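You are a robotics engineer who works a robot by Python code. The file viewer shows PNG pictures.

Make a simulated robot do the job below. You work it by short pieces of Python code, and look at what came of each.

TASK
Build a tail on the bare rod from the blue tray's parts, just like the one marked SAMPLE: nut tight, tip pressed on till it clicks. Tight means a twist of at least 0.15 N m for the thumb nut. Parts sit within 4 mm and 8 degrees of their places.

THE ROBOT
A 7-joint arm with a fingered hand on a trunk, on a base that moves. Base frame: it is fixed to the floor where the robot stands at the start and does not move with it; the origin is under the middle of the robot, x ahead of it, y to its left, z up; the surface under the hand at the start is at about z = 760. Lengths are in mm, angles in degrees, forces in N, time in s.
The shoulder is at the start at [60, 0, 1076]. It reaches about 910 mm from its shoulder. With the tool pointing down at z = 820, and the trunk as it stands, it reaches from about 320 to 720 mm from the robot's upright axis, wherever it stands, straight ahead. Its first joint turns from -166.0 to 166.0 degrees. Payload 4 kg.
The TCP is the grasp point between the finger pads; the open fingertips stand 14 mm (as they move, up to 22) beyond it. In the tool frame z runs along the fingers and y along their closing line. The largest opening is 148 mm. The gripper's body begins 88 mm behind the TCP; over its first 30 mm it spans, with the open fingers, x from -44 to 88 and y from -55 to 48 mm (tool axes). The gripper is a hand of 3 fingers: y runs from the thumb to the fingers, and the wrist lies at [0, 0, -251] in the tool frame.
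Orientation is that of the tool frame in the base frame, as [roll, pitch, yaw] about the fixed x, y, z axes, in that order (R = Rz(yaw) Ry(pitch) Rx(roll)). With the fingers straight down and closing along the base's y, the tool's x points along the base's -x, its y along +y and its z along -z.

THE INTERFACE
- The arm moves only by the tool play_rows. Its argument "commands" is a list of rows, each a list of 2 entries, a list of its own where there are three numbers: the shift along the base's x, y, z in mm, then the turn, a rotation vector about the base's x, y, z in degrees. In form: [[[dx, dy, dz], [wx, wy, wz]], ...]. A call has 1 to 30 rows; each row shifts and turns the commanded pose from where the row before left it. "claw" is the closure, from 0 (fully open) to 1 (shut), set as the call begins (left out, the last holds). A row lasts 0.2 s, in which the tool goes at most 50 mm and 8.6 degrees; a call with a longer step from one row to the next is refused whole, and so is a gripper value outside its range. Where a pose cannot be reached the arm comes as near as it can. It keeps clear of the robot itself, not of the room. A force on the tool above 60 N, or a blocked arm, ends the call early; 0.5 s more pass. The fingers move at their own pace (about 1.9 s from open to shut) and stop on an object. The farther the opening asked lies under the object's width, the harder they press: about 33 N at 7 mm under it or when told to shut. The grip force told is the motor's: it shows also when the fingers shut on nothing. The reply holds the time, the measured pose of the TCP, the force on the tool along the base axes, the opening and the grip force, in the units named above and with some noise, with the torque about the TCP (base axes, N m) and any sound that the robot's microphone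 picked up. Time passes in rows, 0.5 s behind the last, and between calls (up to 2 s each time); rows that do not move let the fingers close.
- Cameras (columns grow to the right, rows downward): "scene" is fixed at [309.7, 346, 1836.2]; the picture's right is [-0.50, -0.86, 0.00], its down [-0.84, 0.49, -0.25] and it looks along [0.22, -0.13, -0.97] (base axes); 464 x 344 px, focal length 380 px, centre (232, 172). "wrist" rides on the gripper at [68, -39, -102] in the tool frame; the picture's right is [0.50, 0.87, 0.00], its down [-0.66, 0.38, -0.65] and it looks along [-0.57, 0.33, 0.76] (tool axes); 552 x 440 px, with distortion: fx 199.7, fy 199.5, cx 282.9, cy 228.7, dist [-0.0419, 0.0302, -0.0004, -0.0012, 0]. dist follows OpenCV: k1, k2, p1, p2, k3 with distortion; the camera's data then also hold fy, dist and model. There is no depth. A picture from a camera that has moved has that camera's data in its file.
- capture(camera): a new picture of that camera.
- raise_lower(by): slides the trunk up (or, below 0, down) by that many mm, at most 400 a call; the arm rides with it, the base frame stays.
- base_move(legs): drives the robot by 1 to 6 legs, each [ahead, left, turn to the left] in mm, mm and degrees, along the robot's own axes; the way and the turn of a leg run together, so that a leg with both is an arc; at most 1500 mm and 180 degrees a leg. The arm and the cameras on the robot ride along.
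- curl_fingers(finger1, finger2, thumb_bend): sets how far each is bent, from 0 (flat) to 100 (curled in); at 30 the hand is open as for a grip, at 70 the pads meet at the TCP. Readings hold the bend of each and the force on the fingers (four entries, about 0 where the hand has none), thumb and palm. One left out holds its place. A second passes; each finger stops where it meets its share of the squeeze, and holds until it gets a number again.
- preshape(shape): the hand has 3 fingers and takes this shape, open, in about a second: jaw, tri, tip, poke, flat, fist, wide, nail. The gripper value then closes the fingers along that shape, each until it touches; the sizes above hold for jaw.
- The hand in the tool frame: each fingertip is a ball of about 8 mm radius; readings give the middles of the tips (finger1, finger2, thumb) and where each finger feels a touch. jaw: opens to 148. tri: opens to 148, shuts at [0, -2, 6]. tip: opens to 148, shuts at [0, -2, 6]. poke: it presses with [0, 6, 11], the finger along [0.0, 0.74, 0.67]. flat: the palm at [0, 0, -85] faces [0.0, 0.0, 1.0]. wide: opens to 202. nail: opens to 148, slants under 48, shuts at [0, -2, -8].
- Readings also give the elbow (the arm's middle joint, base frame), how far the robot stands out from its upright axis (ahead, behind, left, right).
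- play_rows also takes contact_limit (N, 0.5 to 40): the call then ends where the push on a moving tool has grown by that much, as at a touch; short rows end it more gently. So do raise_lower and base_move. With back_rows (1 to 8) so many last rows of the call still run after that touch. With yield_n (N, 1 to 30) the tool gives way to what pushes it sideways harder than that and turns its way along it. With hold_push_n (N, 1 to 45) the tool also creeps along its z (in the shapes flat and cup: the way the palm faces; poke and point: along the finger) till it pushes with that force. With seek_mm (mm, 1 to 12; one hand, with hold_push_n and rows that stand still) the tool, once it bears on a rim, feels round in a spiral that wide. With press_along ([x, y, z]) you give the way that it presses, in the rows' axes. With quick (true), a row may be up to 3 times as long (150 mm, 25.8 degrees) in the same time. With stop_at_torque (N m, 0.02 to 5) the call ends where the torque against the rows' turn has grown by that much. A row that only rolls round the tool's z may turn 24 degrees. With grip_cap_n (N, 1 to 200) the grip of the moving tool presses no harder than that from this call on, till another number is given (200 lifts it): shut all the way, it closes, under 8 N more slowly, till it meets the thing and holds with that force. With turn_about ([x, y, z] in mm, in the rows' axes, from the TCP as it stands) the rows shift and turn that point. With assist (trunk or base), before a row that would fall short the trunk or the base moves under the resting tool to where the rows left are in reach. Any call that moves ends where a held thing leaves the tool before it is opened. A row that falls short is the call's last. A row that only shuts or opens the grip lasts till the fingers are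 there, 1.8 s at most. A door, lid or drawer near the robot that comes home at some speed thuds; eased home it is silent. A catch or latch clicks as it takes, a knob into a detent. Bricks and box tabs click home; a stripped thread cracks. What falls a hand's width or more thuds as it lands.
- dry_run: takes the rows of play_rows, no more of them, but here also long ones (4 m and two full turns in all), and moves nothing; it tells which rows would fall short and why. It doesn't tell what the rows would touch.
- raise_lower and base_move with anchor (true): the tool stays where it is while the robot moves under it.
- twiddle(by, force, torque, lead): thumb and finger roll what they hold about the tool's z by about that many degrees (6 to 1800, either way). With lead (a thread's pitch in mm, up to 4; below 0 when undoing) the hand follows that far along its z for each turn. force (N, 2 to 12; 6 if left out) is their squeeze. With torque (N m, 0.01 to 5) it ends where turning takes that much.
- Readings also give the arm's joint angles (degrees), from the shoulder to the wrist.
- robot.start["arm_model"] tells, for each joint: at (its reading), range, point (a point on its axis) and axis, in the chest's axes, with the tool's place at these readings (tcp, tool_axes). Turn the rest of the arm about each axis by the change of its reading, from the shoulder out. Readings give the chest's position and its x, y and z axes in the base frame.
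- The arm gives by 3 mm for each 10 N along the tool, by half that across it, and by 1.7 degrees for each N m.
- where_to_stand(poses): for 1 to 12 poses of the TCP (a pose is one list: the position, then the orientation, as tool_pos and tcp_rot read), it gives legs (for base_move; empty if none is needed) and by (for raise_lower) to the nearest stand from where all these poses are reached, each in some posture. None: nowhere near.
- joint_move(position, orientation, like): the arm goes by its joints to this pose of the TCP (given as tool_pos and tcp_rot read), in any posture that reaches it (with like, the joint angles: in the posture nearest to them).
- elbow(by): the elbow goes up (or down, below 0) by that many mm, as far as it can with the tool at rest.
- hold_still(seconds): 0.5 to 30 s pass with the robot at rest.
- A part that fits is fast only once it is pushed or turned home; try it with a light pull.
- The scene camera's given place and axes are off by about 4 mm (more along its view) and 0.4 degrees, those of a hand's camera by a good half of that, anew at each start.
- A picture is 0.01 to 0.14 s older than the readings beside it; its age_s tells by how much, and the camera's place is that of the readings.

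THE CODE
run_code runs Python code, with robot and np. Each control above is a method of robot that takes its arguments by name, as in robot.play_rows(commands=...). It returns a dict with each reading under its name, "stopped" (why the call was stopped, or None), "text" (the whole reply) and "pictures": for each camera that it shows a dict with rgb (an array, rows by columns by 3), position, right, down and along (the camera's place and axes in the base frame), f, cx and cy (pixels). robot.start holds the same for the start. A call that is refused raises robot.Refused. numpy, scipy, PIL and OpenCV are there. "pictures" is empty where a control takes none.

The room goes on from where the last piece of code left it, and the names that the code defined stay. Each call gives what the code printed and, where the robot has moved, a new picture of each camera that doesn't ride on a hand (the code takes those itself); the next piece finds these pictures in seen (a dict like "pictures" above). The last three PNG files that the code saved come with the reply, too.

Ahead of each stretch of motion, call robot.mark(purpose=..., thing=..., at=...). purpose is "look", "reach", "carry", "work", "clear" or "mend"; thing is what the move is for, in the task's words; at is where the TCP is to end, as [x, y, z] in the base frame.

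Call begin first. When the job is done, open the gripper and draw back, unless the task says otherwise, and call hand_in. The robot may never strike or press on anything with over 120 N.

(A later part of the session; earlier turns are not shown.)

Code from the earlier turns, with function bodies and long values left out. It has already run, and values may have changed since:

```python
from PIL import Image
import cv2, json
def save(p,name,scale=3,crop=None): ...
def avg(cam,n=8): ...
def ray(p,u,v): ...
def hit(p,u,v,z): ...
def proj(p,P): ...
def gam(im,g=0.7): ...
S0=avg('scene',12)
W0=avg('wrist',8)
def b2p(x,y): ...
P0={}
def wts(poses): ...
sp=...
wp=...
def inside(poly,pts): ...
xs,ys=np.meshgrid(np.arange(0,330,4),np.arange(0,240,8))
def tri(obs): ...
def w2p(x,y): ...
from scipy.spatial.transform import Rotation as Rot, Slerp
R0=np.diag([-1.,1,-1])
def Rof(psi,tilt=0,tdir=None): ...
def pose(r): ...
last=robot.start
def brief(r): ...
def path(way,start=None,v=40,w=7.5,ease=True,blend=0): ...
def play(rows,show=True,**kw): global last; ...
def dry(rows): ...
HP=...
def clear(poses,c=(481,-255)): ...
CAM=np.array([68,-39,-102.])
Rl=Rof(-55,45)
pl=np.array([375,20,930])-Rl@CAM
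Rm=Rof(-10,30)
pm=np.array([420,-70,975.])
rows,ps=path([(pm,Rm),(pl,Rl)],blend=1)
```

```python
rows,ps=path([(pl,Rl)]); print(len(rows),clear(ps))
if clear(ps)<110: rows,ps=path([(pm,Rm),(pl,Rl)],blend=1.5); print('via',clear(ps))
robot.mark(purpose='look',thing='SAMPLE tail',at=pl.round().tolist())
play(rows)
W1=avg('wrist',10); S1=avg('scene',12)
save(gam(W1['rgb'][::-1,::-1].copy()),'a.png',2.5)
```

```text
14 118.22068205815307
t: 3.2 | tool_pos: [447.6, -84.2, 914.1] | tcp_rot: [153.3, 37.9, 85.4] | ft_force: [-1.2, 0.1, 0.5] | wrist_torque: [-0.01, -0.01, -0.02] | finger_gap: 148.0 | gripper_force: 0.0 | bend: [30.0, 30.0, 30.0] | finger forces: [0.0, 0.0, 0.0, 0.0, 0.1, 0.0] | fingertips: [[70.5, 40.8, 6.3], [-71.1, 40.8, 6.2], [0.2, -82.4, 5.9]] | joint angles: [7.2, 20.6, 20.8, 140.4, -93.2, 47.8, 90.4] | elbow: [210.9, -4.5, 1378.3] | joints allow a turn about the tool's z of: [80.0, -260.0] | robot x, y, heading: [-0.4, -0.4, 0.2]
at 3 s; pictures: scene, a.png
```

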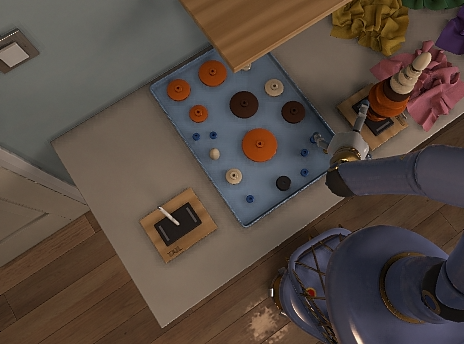

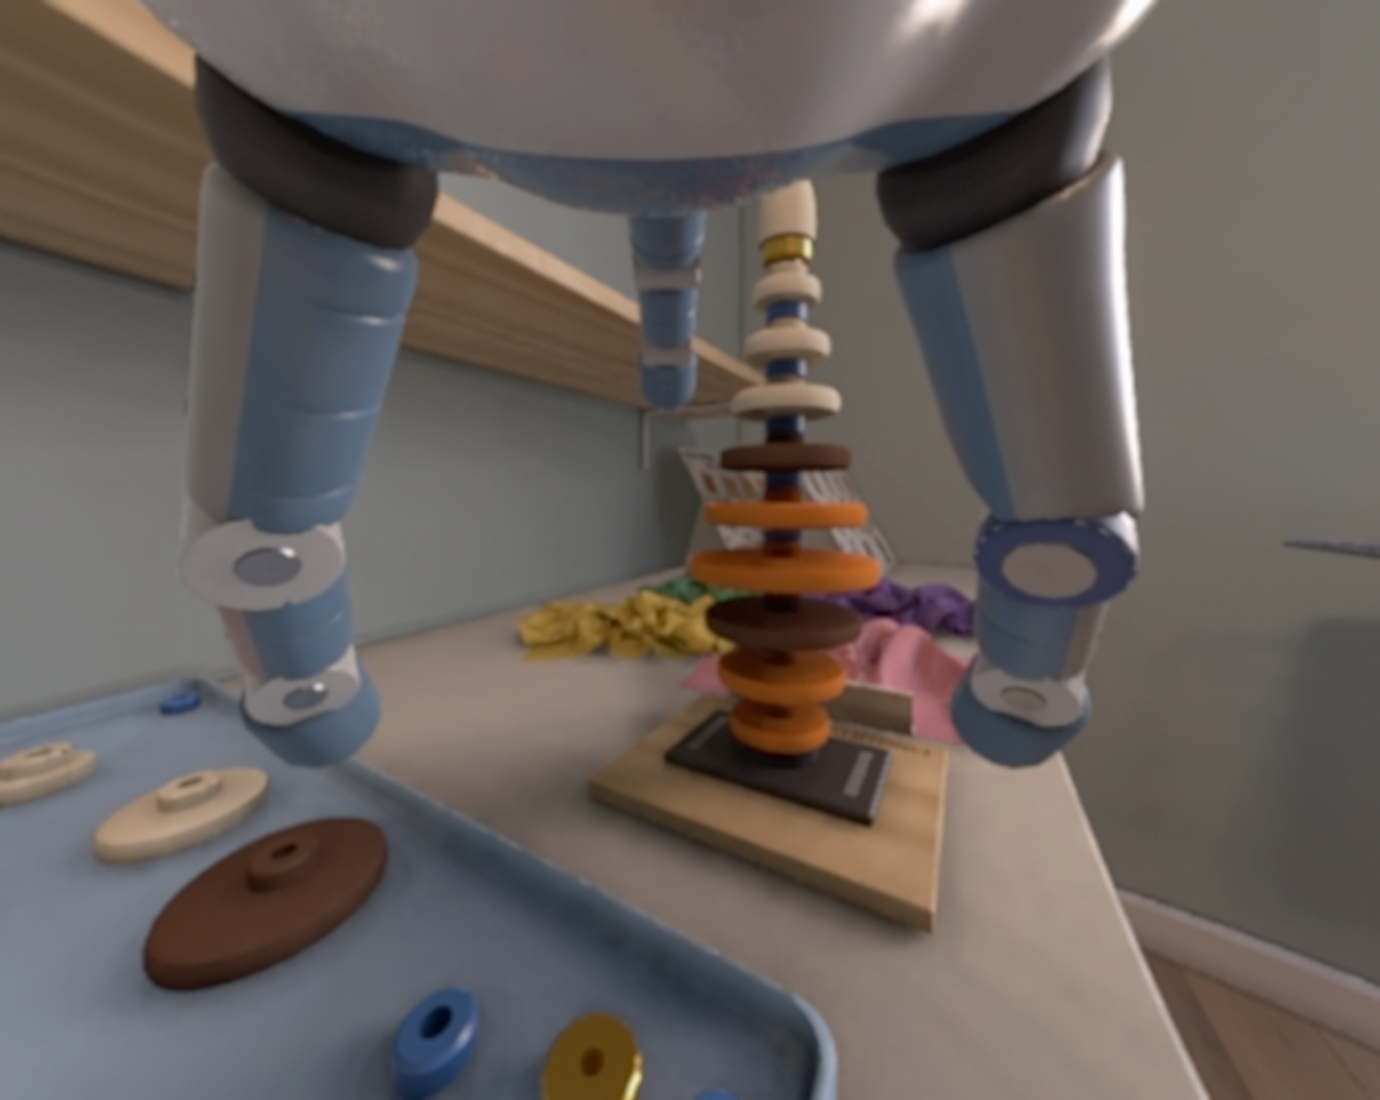

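```python
F=W1['rgb'][::-1,::-1].copy()
save(gam(F,0.55),'a.png',9,(260,195,370,335))
save(gam(F,0.6),'b.png',9,(260,65,370,215))
def f2p(x,y,s=2.5,o=(0,0)): return (551-(o[0]+(x+.5)/s-.5),439-(o[1]+(y+.5)/s-.5))
# shelf: intersect wrist rays with the plane of the scene's front-edge line
n=np.cross(ray(S0,234,72),ray(S0,348,0))
for x,y in [(440,215),(630,315),(50,30),(440,198),(630,300)]:
    d=ray(W1,*f2p(x,y)); t=((S0['position']-W1['position'])@n)/(d@n); print('shelf',(W1['position']+t*d).round())
save(gam(S1['rgb']),'c.png',10,(330,45,450,160))
```

```text
shelf [ 684. -167. 1109.]
shelf [ 701. -379. 1109.]
shelf [ 677.  -20. 1097.]
shelf [ 680. -165. 1117.]
shelf [ 695. -372. 1121.]
at 3 s; pictures: a.png, b.png, c.png
```

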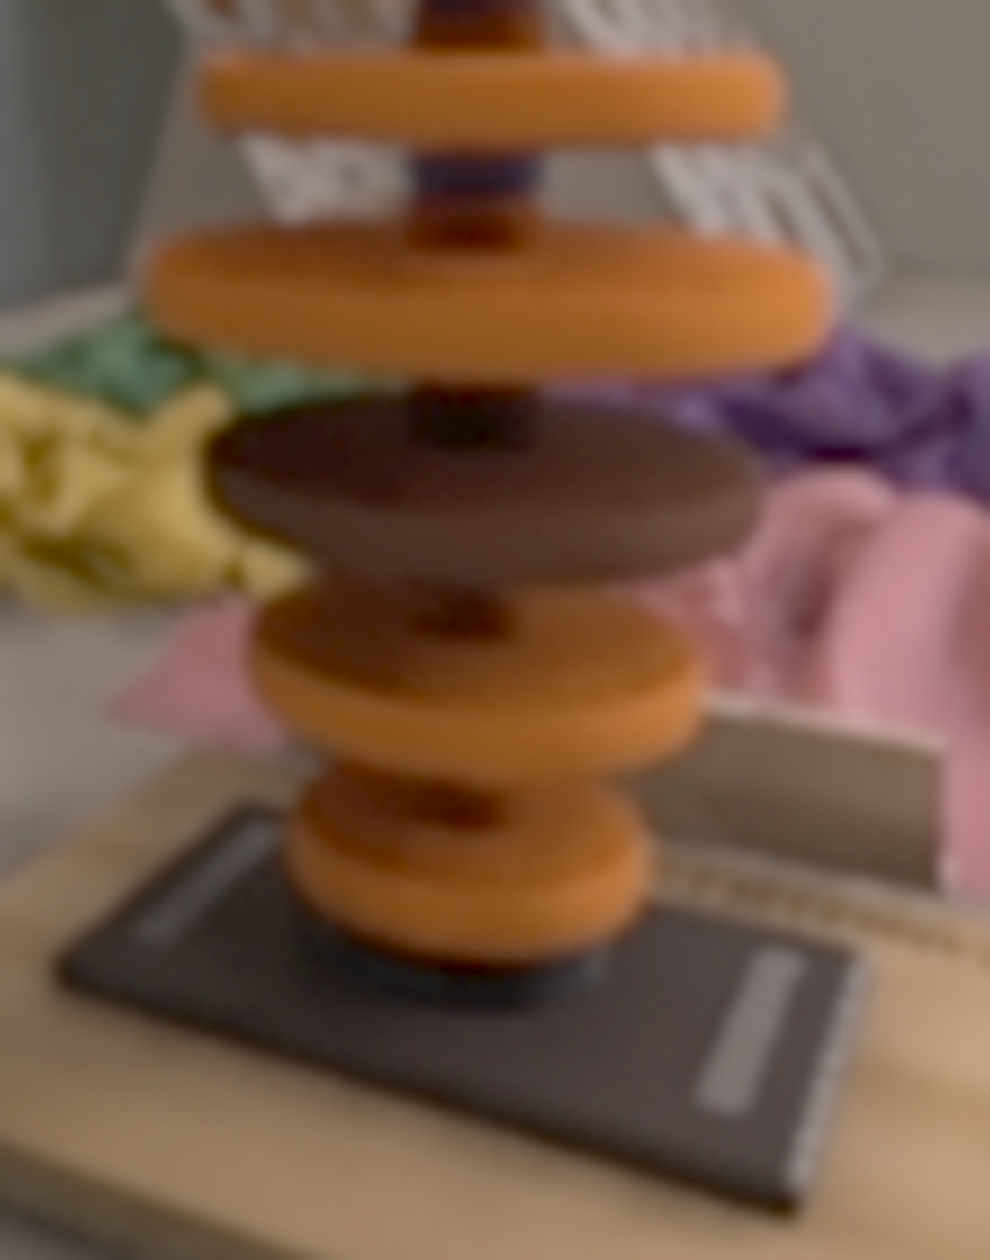

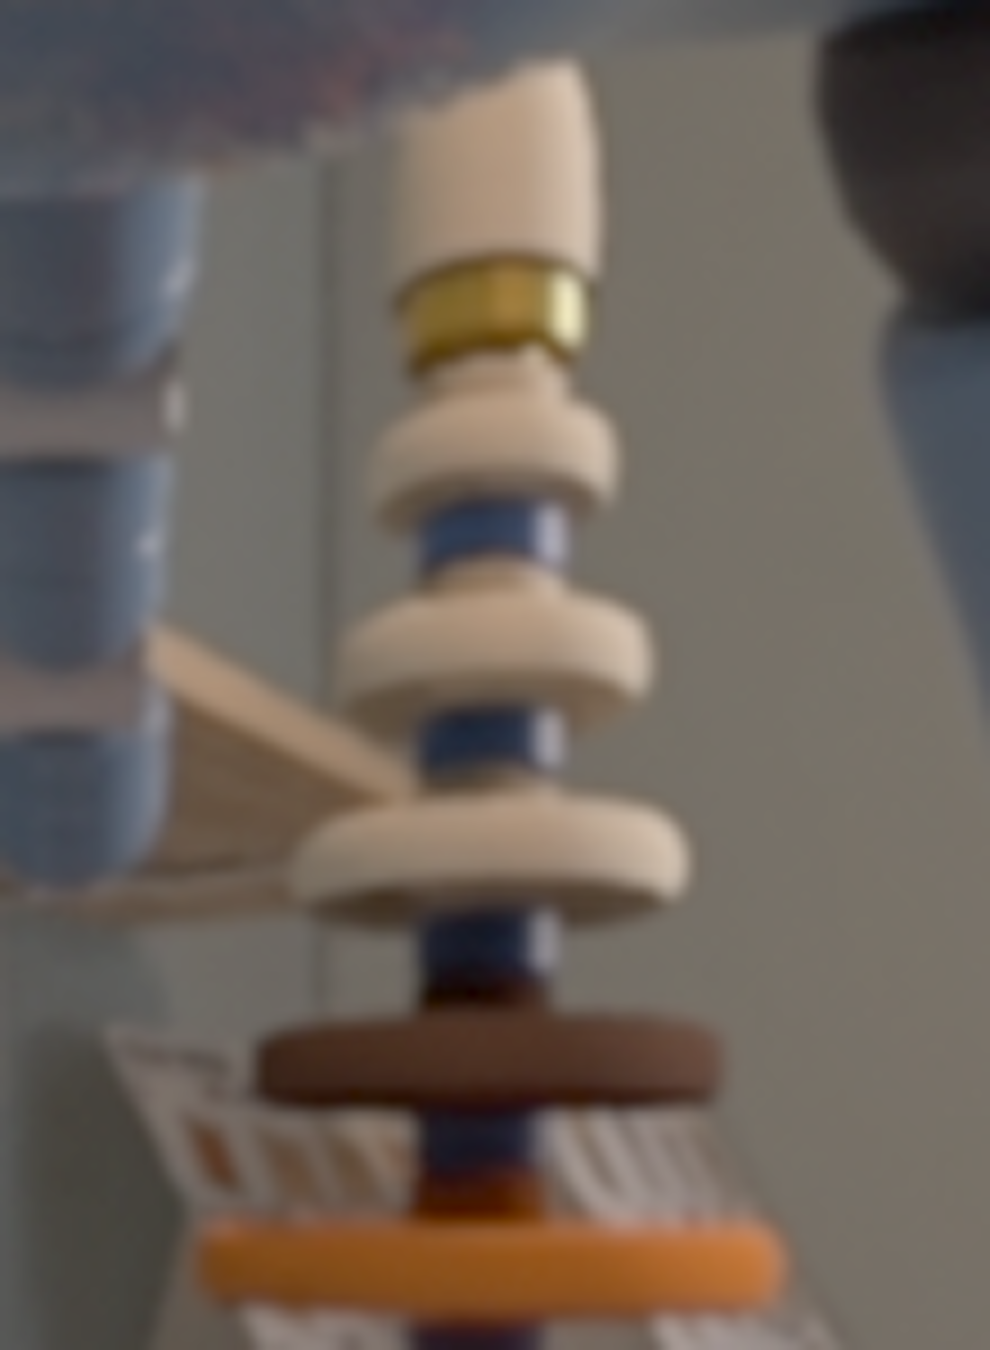

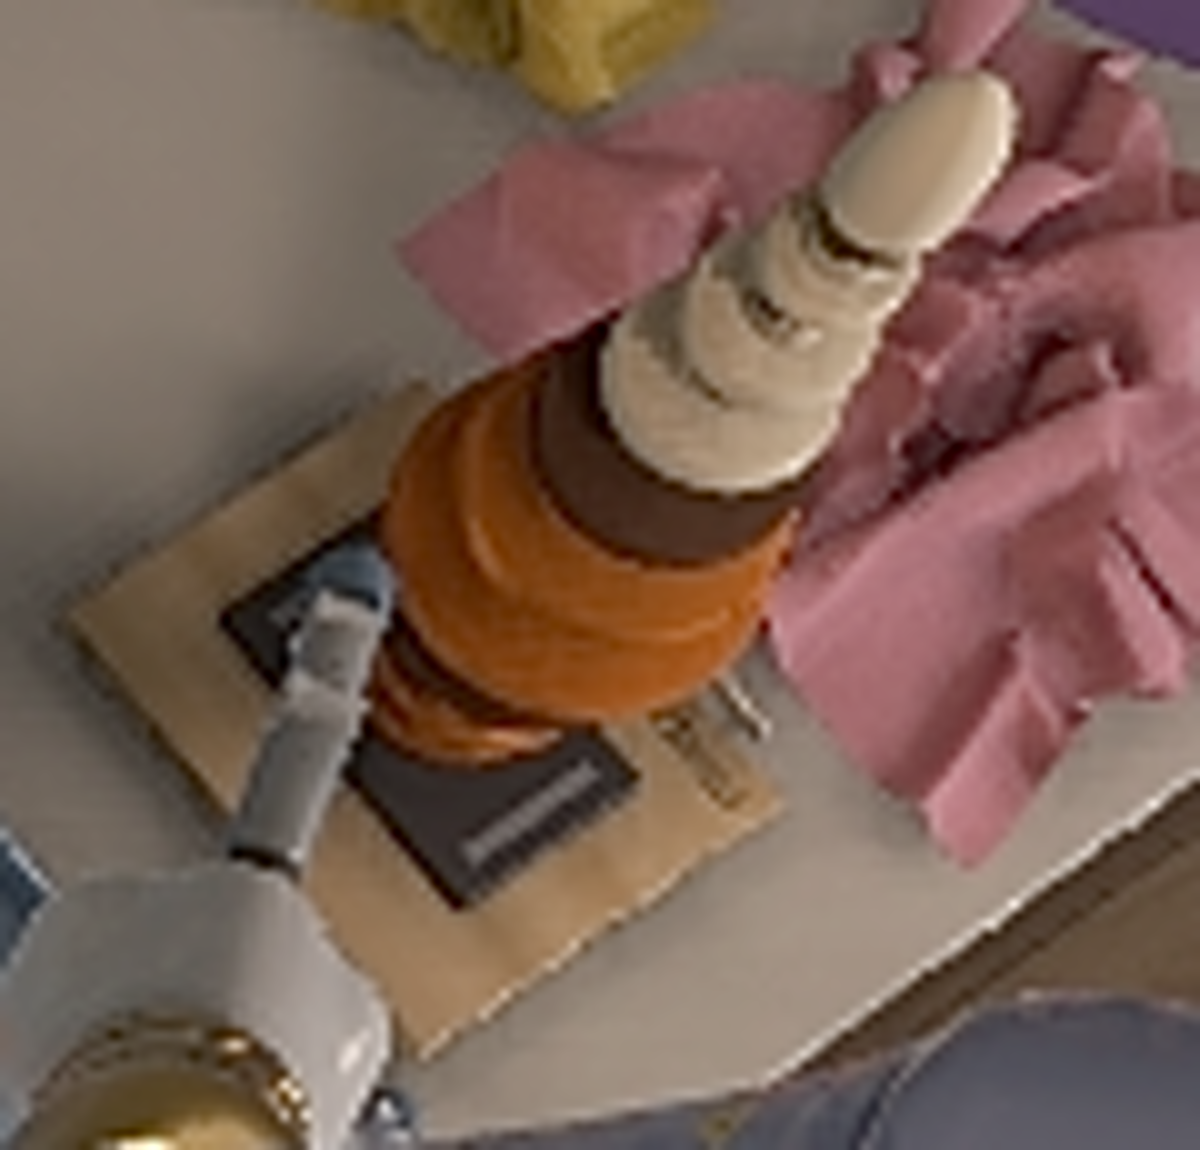

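```python
# sample axis by triangulation
print('sample tip base',tri([(S0,330+885/10,35+300/10),(W1,*f2p(497,285,9,(260,65)))]))
print('sample oL',tri([(S0,330+575/10,35+640/10),(W1,*f2p(487,295,9,(260,195)))]))
ax=np.array([478,-256.])
def onaxis(p,u,v,ax):
    d=ray(p,u,v);o=p['position'];t=((ax-o[:2])@d[:2])/(d[:2]@d[:2]);return o+t*d,t
for k,(x0,x1,y,o) in dict(blk=(300,605,960,195),oXS=(287,655,858,195),oS=(248,708,672,195),bL=(205,765,486,195),oL=(145,832,295,195),oM=(198,787,98,195),bS=(257,722,1063,65),cL=(293,690,868,65),cM=(338,653,667,65),cS=(370,620,472,65),nut=(400,588,322,65),tipb=(393,603,280,65),sp=(420,560,745,65)).items():
    a=ray(W1,*f2p(x0,y,9,(260,o)));b=ray(W1,*f2p(x1,y,9,(260,o)));P,t=onaxis(W1,*f2p((x0+x1)/2,y,9,(260,o)),ax)
    print(k,P.round(1),'dia',round(2*t*np.sin(np.arccos(a@b)/2),1))
print('wall foot',hit(W1,*f2p(365,645),760).round(),hit(W1,*f2p(520,605),760).round(),hit(S0,50,142,760).round(),hit(S0,140,90,760).round())
for x,y in[(5,240),(185,292),(420,352),(640,410)]: print('shelf back z1100',hit(W1,*f2p(x,y),1100).round())
for x,y in[(5,5),(100,68),(185,115),(440,222),(630,320)]:
    d=ray(W1,*f2p(x,y)); n2=np.cross(ray(S0,234.5,72),ray(S0,350,0)); t=((S0['position']-W1['position'])@n2)/(d@n2); print('shelf',(W1['position']+t*d).round())
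save(gam(S1['rgb']),'a.png',8,(300,110,464,240))
save(gam(F,0.7),'b.png',4.5,(0,0,310,200))
p,R=pose(last); wr=p+R@[0,0,-251]; print(wr,proj(S1,wr),proj(S1,last['elbow']),(wr-S1['position'])@S1['along'],(np.array(last['elbow'])-S1['position'])@S1['along'])
print(proj(S1,p+np.array(last['fingertips'])@R.T))
```

```text
sample tip base (array([ 482.45389259, -243.82975363, 1066.02712643]), [2.1188983064982114, 2.1188983064981524])
sample oL (array([ 482.56573288, -245.33224776,  887.72375734]), [2.616172288148292, 2.6161722881483813])
blk [ 486.3 -252.5  775.4] dia 49.5
oXS [ 483.9 -253.6  793.2] dia 59.1
oS [ 483.4 -253.8  824.7] dia 72.9
bL [ 483.  -254.   855.6] dia 87.6
oL [ 483.  -254.   886.7] dia 106.0
oM [ 482.9 -254.   918.3] dia 90.4
bS [ 483.8 -253.7  950.7] dia 71.3
cL [ 483.9 -253.6  981.1] dia 60.7
cM [ 483.7 -253.7 1012.3] dia 48.0
cS [ 484.1 -253.6 1042.3] dia 38.0
nut [ 484.4 -253.4 1065.2] dia 28.5
tipb [ 484.  -253.6 1071.5] dia 31.8
sp [ 484.3 -253.5 1000.3] dia 21.4
wall foot [ 967. -232.  760.] [ 990. -465.  760.] [903. 628. 760.] [919. 320. 760.]
shelf back z1100 [ 951.  -21. 1100.]
shelf back z1100 [ 958. -101. 1100.]
shelf back z1100 [ 968. -307. 1100.]
shelf back z1100 [1014. -791. 1100.]
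shelf [ 675.  -13. 1097.]
shelf [ 677.  -30. 1094.]
shelf [ 679.  -50. 1094.]
shelf [ 683. -166. 1104.]
shelf [ 699. -377. 1104.]
[ 346.23120649   62.14605697 1091.04123124] [[344.68390045 180.45724602]] [[519.55454688 193.11619787]] 765.1542284596186 466.2013600000005
[[317.69132032 136.51055444]
 [365.06633618 106.00468315]
 [367.93159188 158.43195836]]
at 3 s; pictures: a.png, b.png
```

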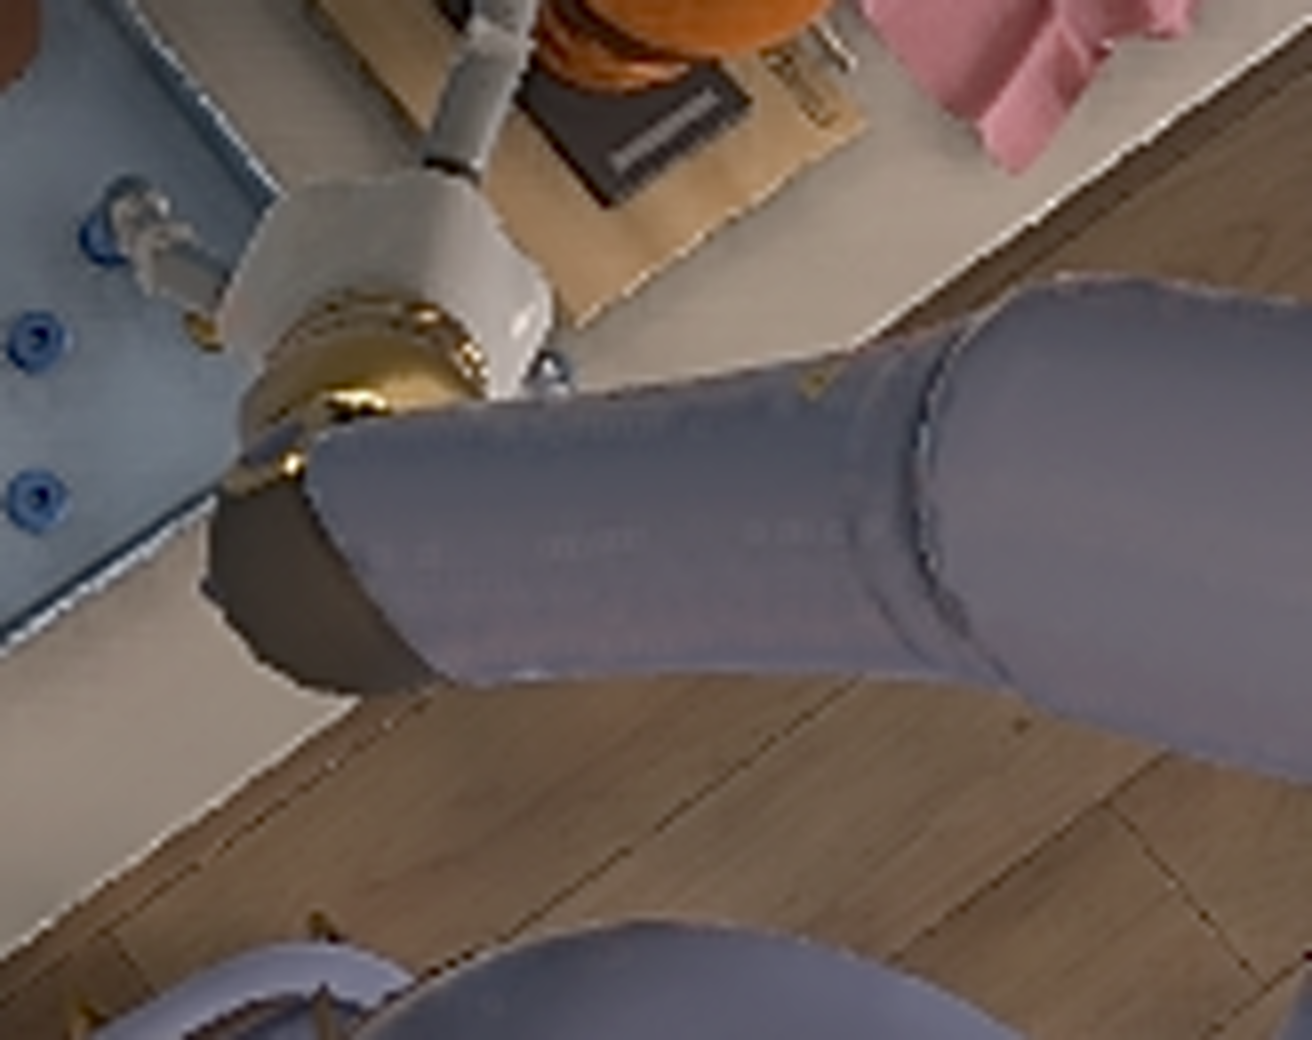

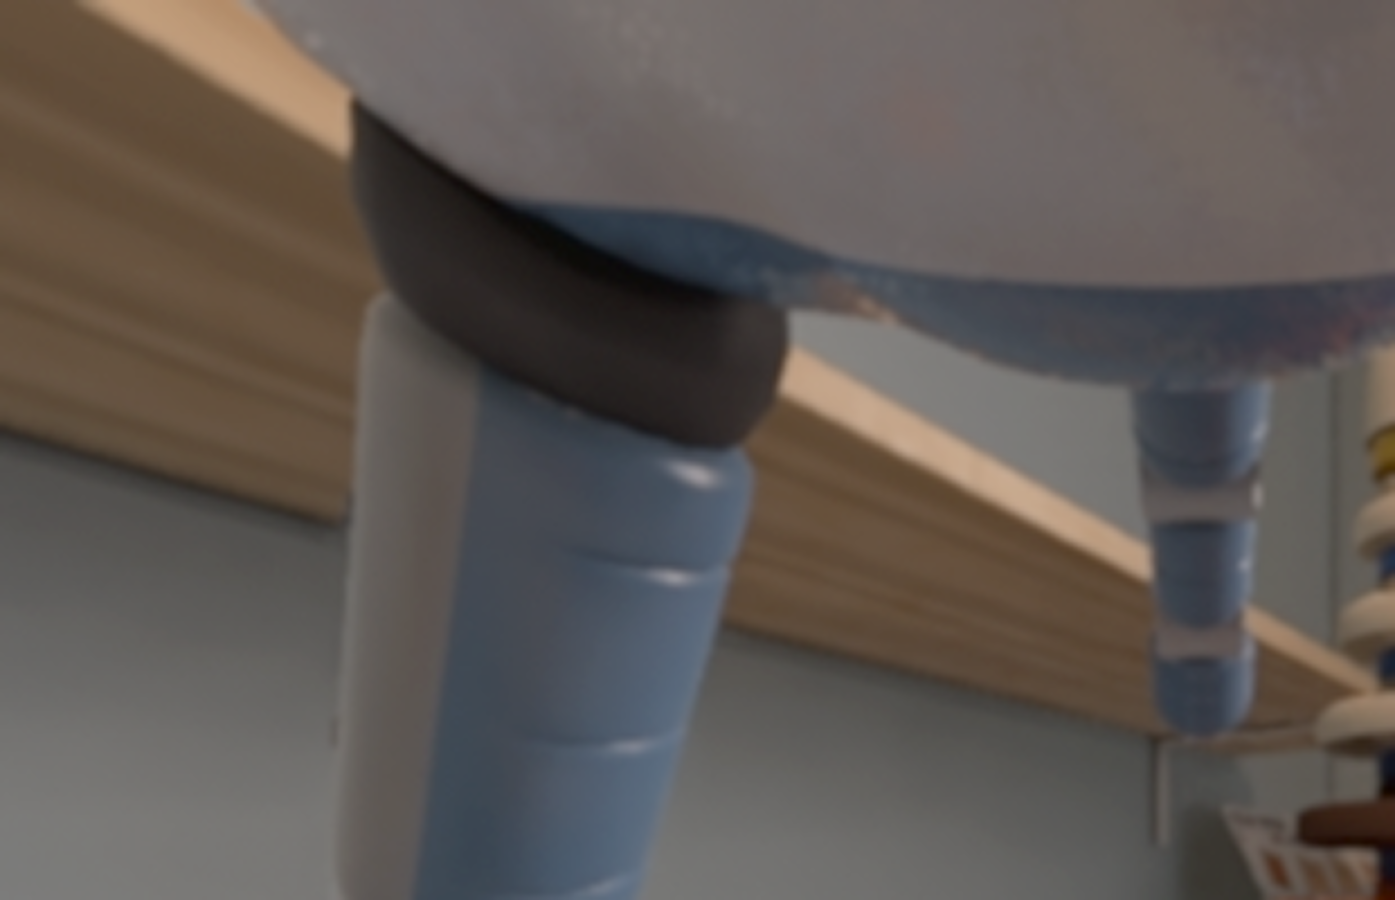

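```python
robot.mark(purpose='reach',thing='black collar',at=[443,97,770])
last=robot.base_move(legs=[[85,165,0]]); print(last['text'])
W2=avg('wrist',4)
PSI=-120
rows,ps=path([([445,97,850],Rof(PSI))]); print(len(rows)); dry(rows)
```

```text
t: 5.1
tool_pos: [532.6, 70.8, 913.9]
tcp_rot: [153.4, 38.0, 85.9]
ft_force: [-0.6, 0.1, -0.2]
wrist_torque: [-0.01, -0.01, 0.02]
finger_gap: 148.0
gripper_force: 0.0
shape: jaw
bend: [30.0, 30.0, 30.0]
finger forces: [0.0, 0.1, 0.0, 0.0, 0.0, 0.0]
fingertips: [[70.5, 40.8, 6.3], [-71.1, 40.8, 6.2], [0.2, -82.4, 5.9]]
joint angles: [7.1, 20.6, 20.8, 140.4, -93.2, 47.8, 90.3]
elbow: [293.4, 149.5, 1377.6]
trunk travel left (down, up): [-511.0, 79.0]
robot x, y, heading: [83.8, 157.5, 0.1]
stands out: [505.0, 352.0, 326.0, 296.0]
chest position: [84.6, 156.1, 1076.8]
chest axes: [[1.0, 0.0013, 0.0001], [-0.0013, 1.0, 0.0001], [-0.0001, -0.0001, 1.0]]
12
DRY every row is in reach
fingertips at the last pose, as now bent (base frame): [[527.0, 97.0, 844.0], [404.0, 27.0, 844.0], [404.0, 169.0, 844.0]]
at 5 s; pictures: scene
```

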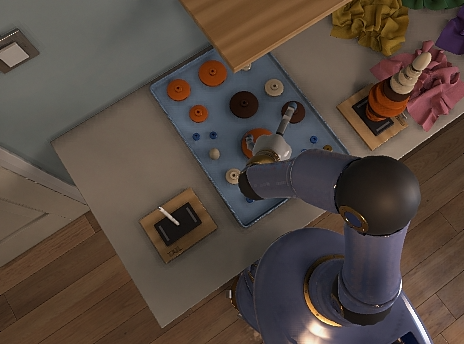

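```python
last=robot.preshape(shape='nail'); print(brief(last))
rows,ps=path([([445,97,835],Rof(PSI))])
play(rows,claw=0.6)
W3=avg('wrist',6)
save(gam(W3['rgb'][::-1,::-1].copy()),'a.png',2.5)
```

```text
t: 6.0 | tool_pos: [532.5, 70.6, 913.8] | tcp_rot: [153.4, 38.1, 85.8] | ft_force: [0.0, -0.2, -0.7] | wrist_torque: [0.01, 0.01, 0.02] | finger_gap: 148.0 | gripper_force: 0.0 | bend: [30.0, 30.0, 30.0] | finger forces: [0.0, 0.0, 0.1, 0.0, 0.0, 0.0] | fingertips: [[70.5, 40.8, 6.3], [-71.1, 40.8, 6.2], [0.2, -82.4, 5.9]] | joint angles: [7.1, 20.6, 20.8, 140.4, -93.2, 47.7, 90.3] | elbow: [294.0, 150.5, 1382.5] | robot x, y, heading: [83.5, 157.0, 0.1]
t: 8.9 | tool_pos: [443.9, 96.0, 834.9] | tcp_rot: [-180.0, 0.0, 29.9] | ft_force: [-1.0, 0.3, -0.3] | wrist_torque: [-0.01, 0.03, -0.01] | finger_gap: 58.7 | gripper_force: 0.0 | bend: [56.0, 56.0, 46.0] | finger forces: [0.0, 0.1, 0.0, 0.0, 0.1, 0.1] | fingertips: [[31.9, 19.2, -1.8], [-32.1, 18.7, -2.0], [0.0, -37.7, -1.3]] | joint angles: [37.3, 24.3, 28.5, 137.9, -29.7, 23.2, 76.9] | elbow: [289.6, 68.2, 1369.1] | joints allow a turn about the tool's z of: [190.0, -290.0] | robot x, y, heading: [83.6, 157.1, 0.1]
at 9 s; pictures: scene, a.png
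```

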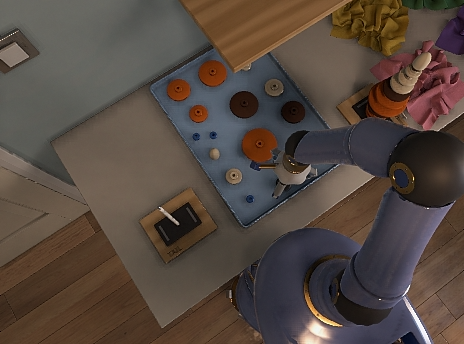

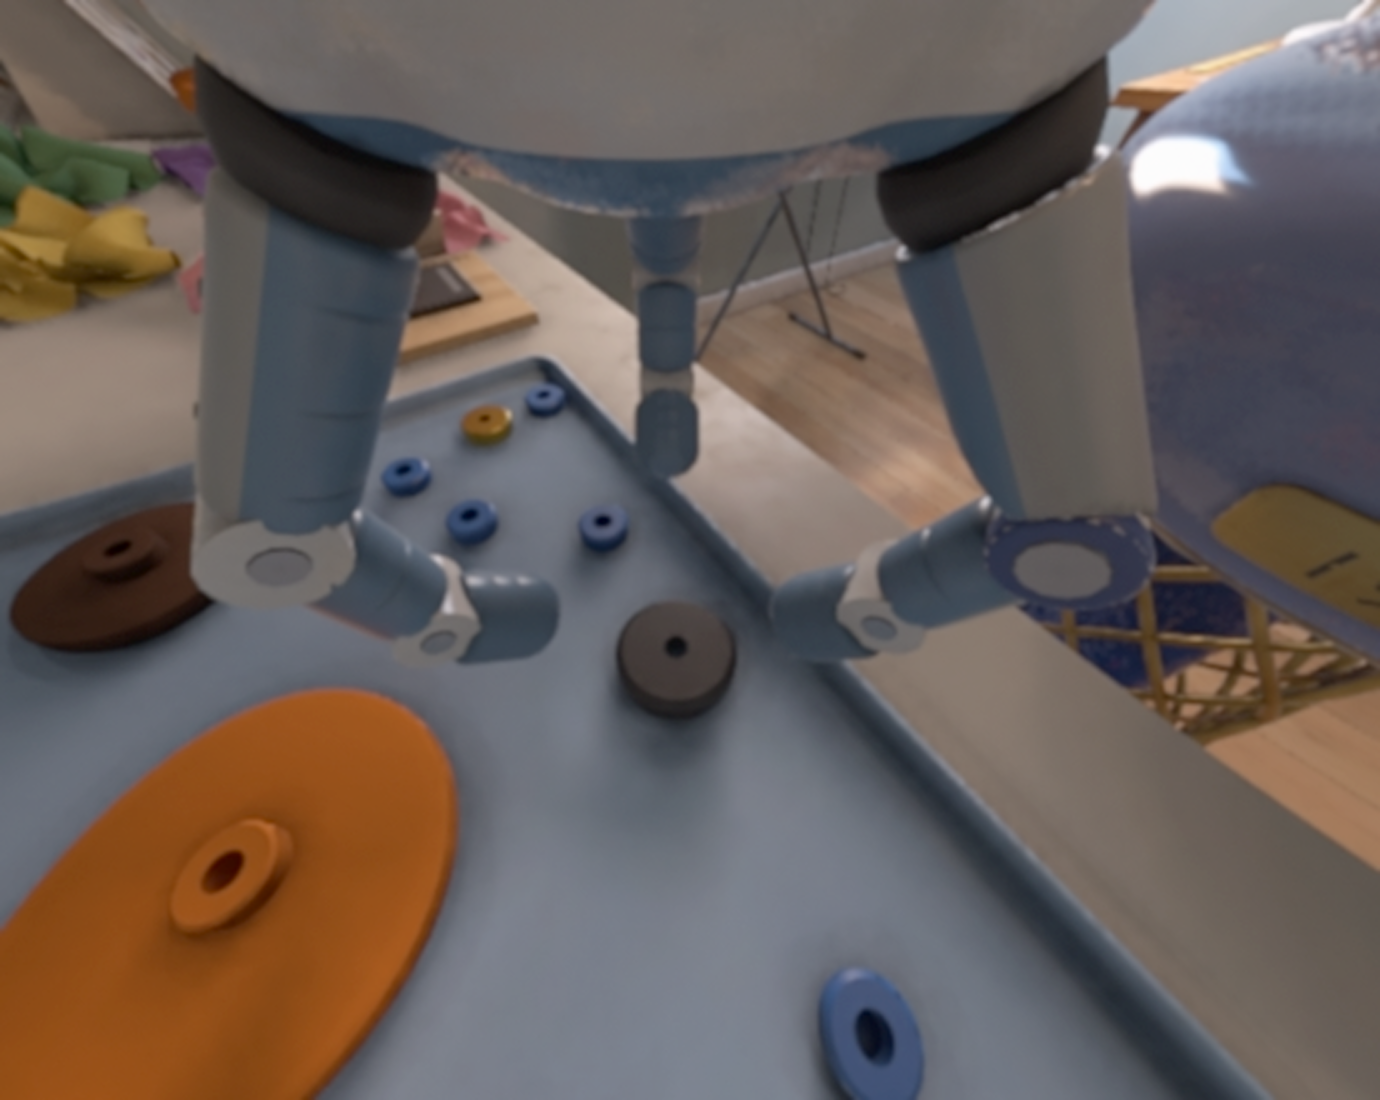

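```python
def flip(p): return p['rgb'][::-1,::-1].copy()
def crops(items,name,half=22,s=8,g=0.7,cols=4):
    """items: (pic, u, v) ; unflipped crops with pixel ticks"""
    T=[]
    for it in items:
        p,u,v=it[:3]; u0,v0=int(round(u))-half,int(round(v))-half
        im=cv2.copyMakeBorder(gam(p['rgb'],g),100,100,100,100,cv2.BORDER_CONSTANT)[v0+100:v0+100+2*half,u0+100:u0+100+2*half]
        im=cv2.resize(im,None,fx=s,fy=s,interpolation=cv2.INTER_CUBIC)
        if len(it)>3:
            for a,b in it[3]: cv2.circle(im,(int(round((a-u0+.5)*s-.5)),int(round((b-v0+.5)*s-.5))),1,(0,255,0),-1)
        cv2.putText(im,f'{u0},{v0}',(2,14),0,0.5,(255,255,0),1); T.append(im)
    while len(T)%cols: T.append(np.zeros_like(T[0]))
    Image.fromarray(np.vstack([np.hstack(T[i:i+cols]) for i in range(0,len(T),cols)])).save(name)
from scipy.ndimage import map_coordinates,gaussian_filter
from scipy.optimize import least_squares
TH=np.linspace(0,2*np.pi,72,endpoint=False)
def circ(c,r,z): return np.c_[c[0]+r*np.cos(TH),c[1]+r*np.sin(TH),np.full(len(TH),z)]
def sil(p,c,prof):
    q=np.vstack([proj(p,circ(c,r,z)) for r,z in prof]); h=cv2.convexHull(q.astype(np.float32),returnPoints=False).ravel(); return q[h]
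def resamp(h,n=60):
    hh=np.vstack([h,h[:1]]); L=np.r_[0,np.cumsum(np.linalg.norm(np.diff(hh,axis=0),axis=1))]; t=np.linspace(0,L[-1],n,endpoint=False)
    q=np.c_[np.interp(t,L,hh[:,0]),np.interp(t,L,hh[:,1])]; tg=np.roll(q,-1,0)-np.roll(q,1,0); nn=np.c_[tg[:,1],-tg[:,0]]; nn/=np.linalg.norm(nn,axis=1)[:,None]
    nn*=np.sign(((q-q.mean(0))*nn).sum(1))[:,None]; return q,nn
def edges(p,h,rng=3,n=60):
    q,nn=resamp(h,n); s=np.arange(-rng-1,rng+1.01,.25); im=p['rgb'].astype(float)
    X=q[:,None,:]+s[None,:,None]*nn[:,None,:]
    C=np.stack([map_coordinates(im[...,k],[X[...,1],X[...,0]],order=3,mode='nearest') for k in range(3)],-1)
    G=np.linalg.norm(C[:,4:]-C[:,:-4],axis=-1); ss=s[2:-2]; i=G.argmax(1); out=[]
    for k in range(n):
        if 0<i[k]<len(ss)-1 and G[k,i[k]]>5:
            a,b,c=G[k,i[k]-1:i[k]+2]; e=q[k]+nn[k]*(ss[i[k]]+.25*.5*(a-c)/(a-2*b+c-1e-9))
            if 2<e[0]<im.shape[1]-3 and 2<e[1]<im.shape[0]-3: out.append(e)
    return np.array(out)
def sdist(h,E):
    a=h;b=np.roll(h,-1,0);t=b-a;nn=np.c_[t[:,1],-t[:,0]];nn/=np.linalg.norm(nn,axis=1)[:,None]+1e-12;nn*=np.sign(((a-h.mean(0))*nn).sum(1))[:,None]
    return (((E[:,None,:]-a[None])*nn[None]).sum(-1)).max(1)
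P0['s8']=np.array([886,-66,772.])
it=[]
for k in('blk','s5','s4','s3','nut','s6','s7'): it.append((W3,*proj(W3,[*P0[k][:2],770])[0]))
it.append((W3,*proj(W3,[578,97,778])[0]))
for k in('s3','nut','bS','cL'): it.append((W1,*proj(W1,[*P0[k][:2],770 if k[0]!='b' else 778])[0]))
crops(it,'a.png',half=28,s=6)
```

```text
at 9 s; pictures: a.png
```

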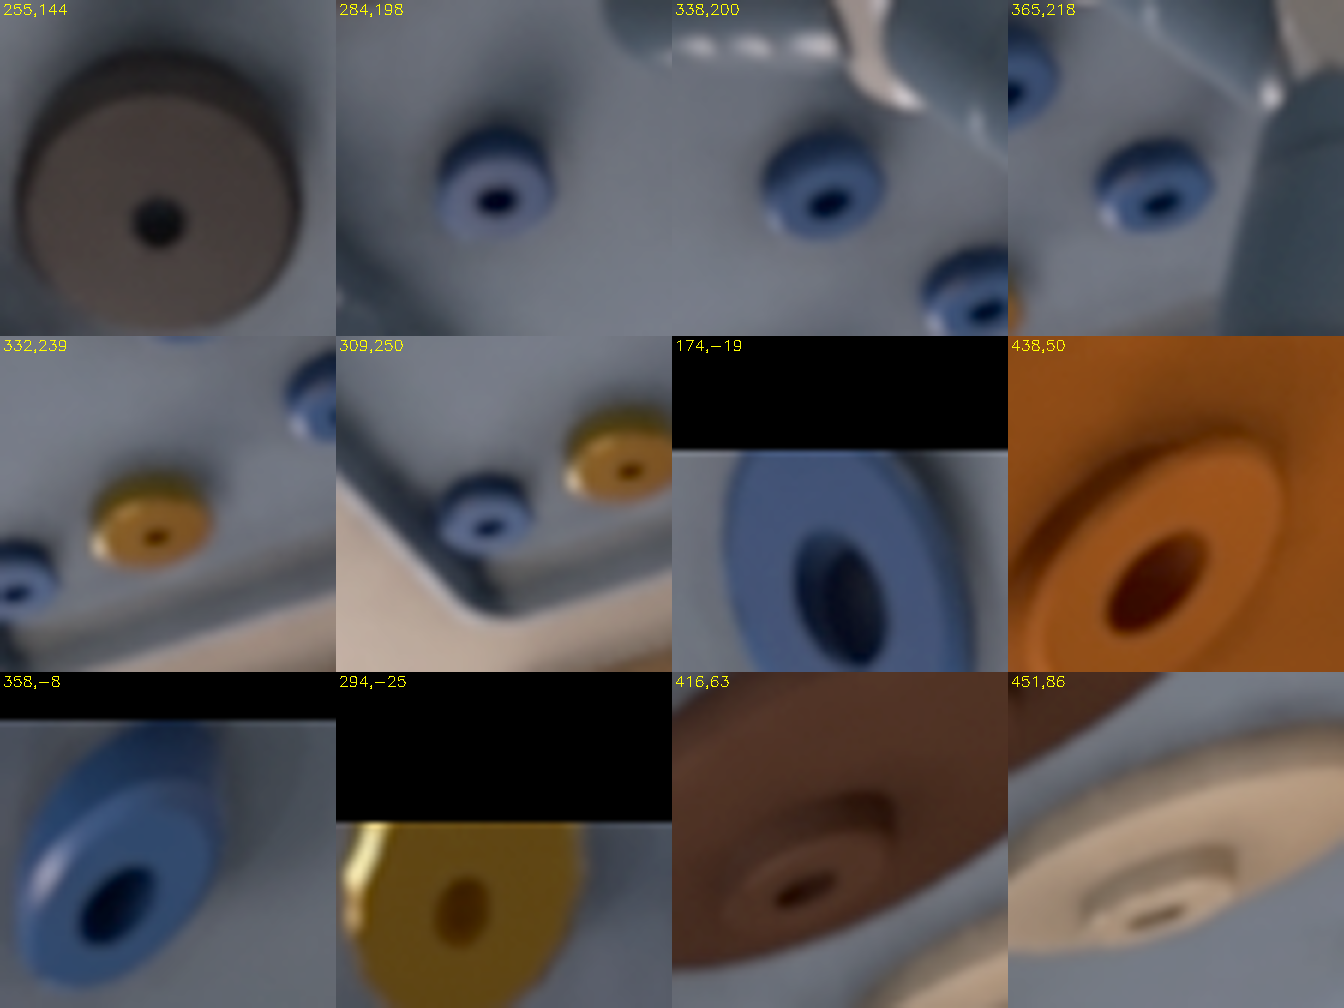

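```python
def hole(p,u,v,rad):
    im=p['rgb'].astype(float).sum(2)
    for _ in range(3):
        gx,gy=np.meshgrid(np.arange(-rad,rad+.01,.25),np.arange(-rad,rad+.01,.25)); m=gx**2+gy**2<=rad**2
        I=map_coordinates(im,[v+gy,u+gx],order=3,mode='nearest'); lo=I[m].min(); hi=np.percentile(I[m],70)
        w=np.clip((lo+0.7*(hi-lo)-I)/(0.35*(hi-lo)+1e-6),0,1)*m
        u,v=u+(w*gx).sum()/w.sum(),v+(w*gy).sum()/w.sum()
    return u,v
def c6(u0,v0,x,y): return u0+(x%336+.5)/6-.5,v0+(y%336+.5)/6-.5
OBS=[]
for k,a in dict(blk=(255,144,159,222),s5=(284,198,496,201),s4=(338,200,828,203),s3=(365,218,1160,203),nut=(332,239,155,537),s6=(309,250,488,527),s7=(174,-19,841,597),oL=(438,50,1157,582)).items(): OBS.append((k,W3,*c6(*a)))
OBS.append(('bS',W3,*f2p(118,548)))
for k,a in dict(s3=(358,-8,118,906),nut=(294,-25,461,912),bS=(416,63,804,891),cL=(451,86,1156,914)).items(): OBS.append((k,W1,*c6(*a)))
OBS.append(('cS',W1,*f2p(40,755)))
for k,a in dict(oL=(747,620),nut=(545,273),blk=(953,415),cM=(1010,648),bS=(413,565),s5=(812,338),s4=(660,393),s3=(525,382),s6=(580,186),s7=(1127,520)).items():
    u,v=w2p(*a); OBS.append((k,W0,u,v))
for k,a in dict(oL=(719,622),nut=(1127,655),blk=(863,855),cM=(564,812),bS=(925,422),s5=(988,792),s4=(989,674),s3=(1044,595),s6=(1182,706),s7=(661,951),oM=(436,187),oS=(228,288),oXS=(349,431),bL=(626,376),cL=(807,274),s1=(336,574),s2=(439,567)).items():
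    u,v=b2p(*a); 
    if k not in('blk',): u,v=hole(S0,u,v,2.2)
    OBS.append((k,S0,u,v))
def fix(p,e):
    q=dict(p); A=np.c_[p['right'],p['down'],p['along']]
    q['position']=p['position']+A@e[:3]; A=A@Rot.from_rotvec(np.radians(e[3:6])).as_matrix()
    q['right'],q['down'],q['along']=A.T; return q
cls=lambda k:'sp' if k[0]=='s' else k if k in('blk','nut','rod') else 'disc'
def bundle(OBS,extra=None):
    names=sorted({o[0] for o in OBS}); C=sorted({cls(k) for k in names})
    x0=np.r_[np.zeros(12),[1060 if c=='rod' else 772 for c in C],np.concatenate([P0[k][:2] for k in names])]
    def un(x): return {k:np.r_[x[12+len(C)+2*i:12+len(C)+2*i+2],x[12+C.index(cls(k))]] for i,k in enumerate(names)}
    def res(x):
        P=un(x); r=[]
        for k,p,u,v in OBS:
            w='dist' in p; q=fix(p,x[:6] if w else x[6:12]); d=np.linalg.norm(P[k]-p['position'])
            r+=list((proj(q,P[k])[0]-(u,v))/(np.hypot(0.35,0.4*200/d) if w else 0.25))
        if extra: r+=extra(x,P)
        return np.r_[r,x[:3]/1.5,x[3:6]/.2,x[6:9]/[3,3,6],x[9:12]/.35]
    s=least_squares(res,x0,loss='soft_l1'); cov=np.linalg.inv(s.jac.T@s.jac)
    return s.x[:6],s.x[6:12],un(s.x),s,np.sqrt(np.diag(cov))
EW,ES,PP,s,sd=bundle(OBS)
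print(EW.round(2),ES.round(2),sd[:16].round(2))
for k in PP: print(k,PP[k].round(1))
print([(o[0],r.round(1).tolist()) for o,r in zip(OBS,s.fun[:2*len(OBS)].reshape(-1,2)) if abs(r).max()>1.5])
save(gam(flip(W2)),'a.png',2.5)
```

```text
[-1.7   0.28 -4.03 -0.25  0.02  0.01] [ 0.36  0.67 -2.2  -0.13  0.15  0.31] [0.76 1.21 0.32 0.12 0.12 0.11 2.79 2.81 4.17 0.15 0.15 0.15 1.91 1.54
 1.47 1.45]
bL [707.1  67.7 785.6]
bS [610.6 -48.3 785.6]
blk [440.   95.4 777.7]
cL [707.7 -39.7 785.6]
cM [529.9 209.1 785.6]
cS [816.7  -4.5 785.6]
nut [460.  -70.9 777.2]
oL [573.4  94.9 785.6]
oM [846.6  97.5 785.6]
oS [850.5 215.6 785.6]
oXS [751.4 201.2 785.6]
s1 [693.3 242.  775.7]
s2 [669.  197.  775.7]
s3 [506.2 -53.  775.7]
s4 [486.2  -7.  775.7]
s5 [436.1  26.  775.7]
s6 [424.6 -78.  775.7]
s7 [449.9 201.6 775.7]
[('nut', [1.6, -0.7])]
at 9 s; pictures: a.png
```

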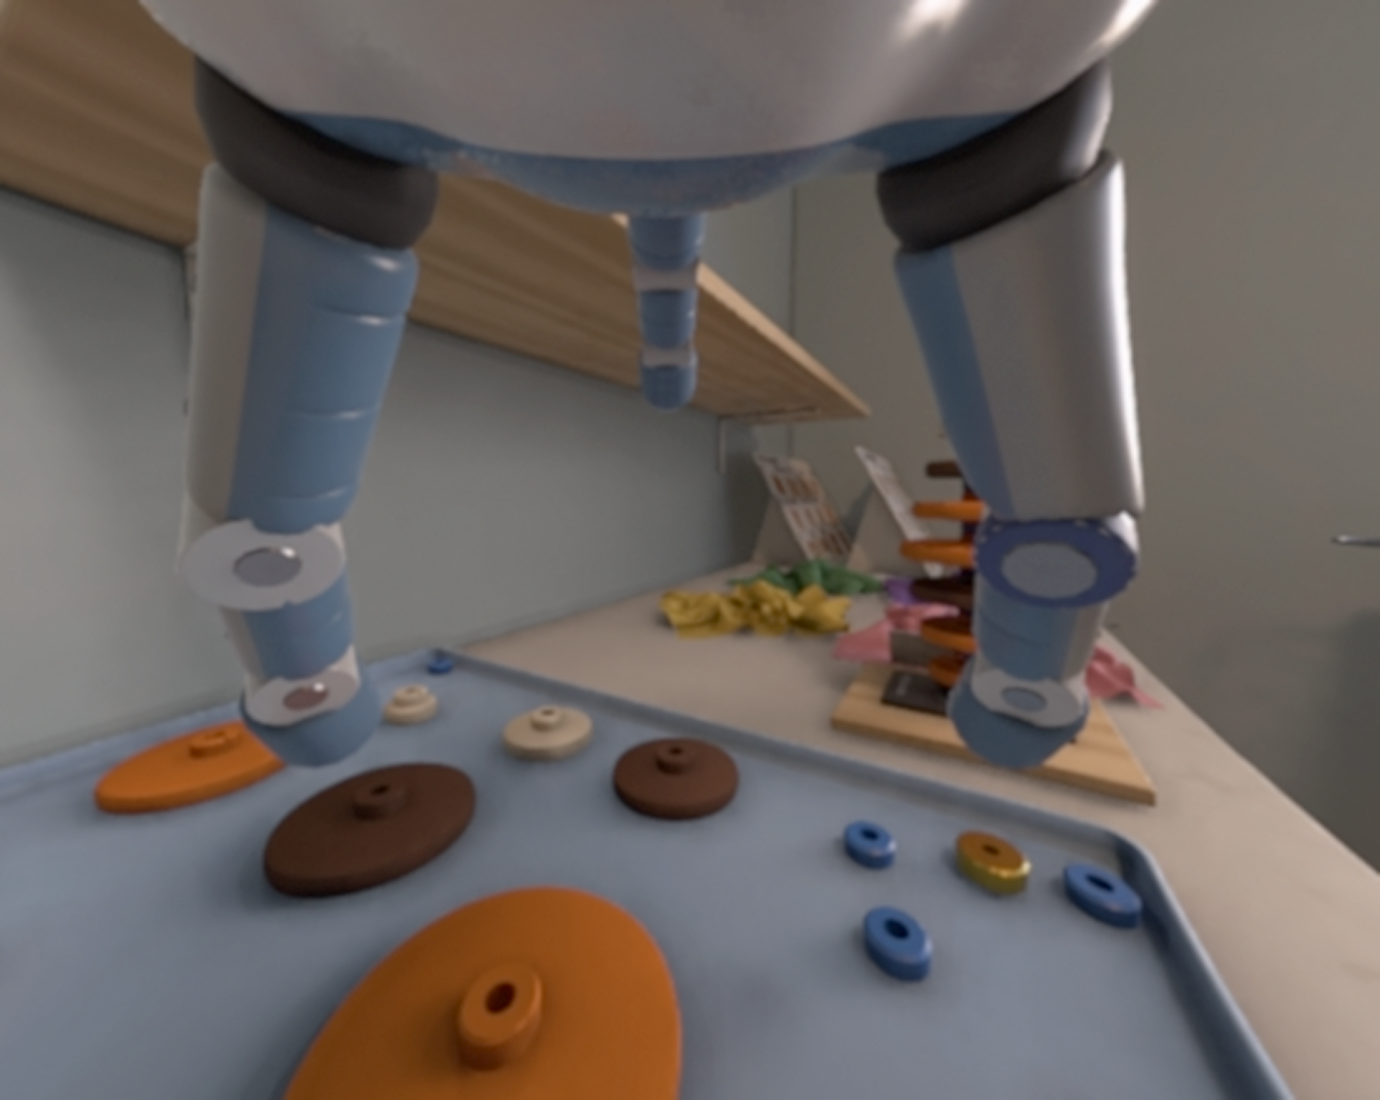

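```python
for k,(x,y,rad) in dict(oL=(500,998,8),bL=(380,790,4),bS=(676,750,3.5),cL=(548,712,3),s3=(869,832,3.5),s4=(897,929,6),nut=(991,850,4),s6=(1100,882,6),oM=(218,737,0),cS=(413,691,0),s8=(441,659,0)).items():
    u,v=f2p(x,y)
    if rad: u,v=hole(W2,u,v,rad)
    OBS.append((k,W2,u,v))
OBS.append(('s8',W0,*w2p(166,820))); OBS.append(('s8',W1,*f2p(181,696)))
EW,ES,PP,s,sd=bundle(OBS)
print(EW.round(2),ES.round(2),sd[:16].round(2))
for k in PP: print(k,PP[k].round(1))
print([(o[0],r.round(1).tolist()) for o,r in zip(OBS,s.fun[:2*len(OBS)].reshape(-1,2)) if abs(r).max()>1.5])
def fitsil(p,c,prof,free=(),rng=3,it=4):
    """prof(par)->[(r,z)], free: initial params"""
    x=np.r_[c[:2],free]
    for i in range(it):
        E=edges(p,sil(p,x[:2],prof(x[2:])),rng if i<2 else 1.5)
        s=least_squares(lambda x:sdist(sil(p,x[:2],prof(x[2:])),E),x,loss='cauchy',f_scale=0.4,diff_step=1e-5); x=s.x
    return x,sil(p,x[:2],prof(x[2:])),len(E),np.median(abs(s.fun))
def ball(p,c,r=8):
    d=c-p['position'];d/=np.linalg.norm(d);a=np.cross(d,[0,0,1]);a/=np.linalg.norm(a);b=np.cross(d,a)
    return proj(p,c+r*(np.outer(np.cos(TH[::2]),a)+np.outer(np.sin(TH[::2]),b)))
p,R=pose(last); T=p+np.array(last['fingertips'])@R.T; q=fix(W3,EW); it=[]
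for t in T: it.append((W3,*proj(q,t)[0],ball(q,t)))
for t in T: it.append((W3,*proj(q,t)[0],ball(W3,t)))
for (pp,k,r,h) in[(W3,'blk',21,12),(W3,'s5',10.5,10),(W3,'s4',10.5,10),(W2,'s4',10.5,10),(W2,'nut',13,10),(W2,'s3',10.5,10)]:
    q=fix(pp,EW); zt=PP[k][2]
    x,hh,n,e=fitsil(q,PP[k],lambda a:[(a[0]-.6,zt),(a[0],zt-.6),(a[0],zt-a[1])],(r,h)); print(k,x.round(1),n,round(e,2)); it.append((pp,*hh.mean(0),hh))
crops(it,'a.png',half=32,s=6,cols=3)
```

```text
[-2.57  1.11 -1.84 -0.1   0.2  -0.16] [ 0.15  1.16  0.25 -0.16  0.23  0.18] [0.76 1.01 0.36 0.11 0.13 0.09 2.79 2.99 2.9  0.16 0.15 0.14 1.54 1.
 1.31 1.06]
bL [705.7  67.7 784.1]
bS [610.1 -49.3 784.1]
blk [439.1  94.7 777.5]
cL [707.4 -40.6 784.1]
cM [528.6 208.5 784.1]
cS [815.6  -5.3 784.1]
nut [459.3 -71.6 776.7]
oL [572.2  94.6 784.1]
oM [844.5  97.4 784.1]
oS [848.6 215.4 784.1]
oXS [749.8 200.9 784.1]
s1 [691.2 241.5 775.2]
s2 [667.1 196.6 775.2]
s3 [505.2 -54.2 775.2]
s4 [484.9  -6.9 775.2]
s5 [435.4  25.6 775.2]
s6 [423.9 -78.  775.2]
s7 [448.4 200.4 775.2]
s8 [886.9 -68.6 775.2]
[('s3', [0.4, 2.0]), ('s3', [-0.0, -4.9]), ('nut', [0.6, -7.6]), ('bS', [0.7, -4.6]), ('cL', [0.1, -2.1]), ('cS', [-0.3, -1.5]), ('bS', [-1.7, -1.3]), ('s5', [0.3, -1.7]), ('s3', [-1.0, -2.1]), ('nut', [1.8, -1.0]), ('s3', [0.7, 2.5]), ('oM', [0.4, 3.6]), ('s8', [-2.1, 1.7]), ('s8', [0.1, -2.4])]
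blk [439.9  96.   21.2   8. ] 54 0.21
s5 [436.   26.1  10.6   8. ] 52 0.16
s4 [485.8  -6.1  10.5   7.8] 54 0.14
s4 [484.7  -5.8  10.7   7.7] 56 0.1
nut [459.2 -69.9  12.7  11.8] 52 0.15
s3 [504.7 -51.2  10.5   7.7] 51 0.13
at 9 s; pictures: a.png
```

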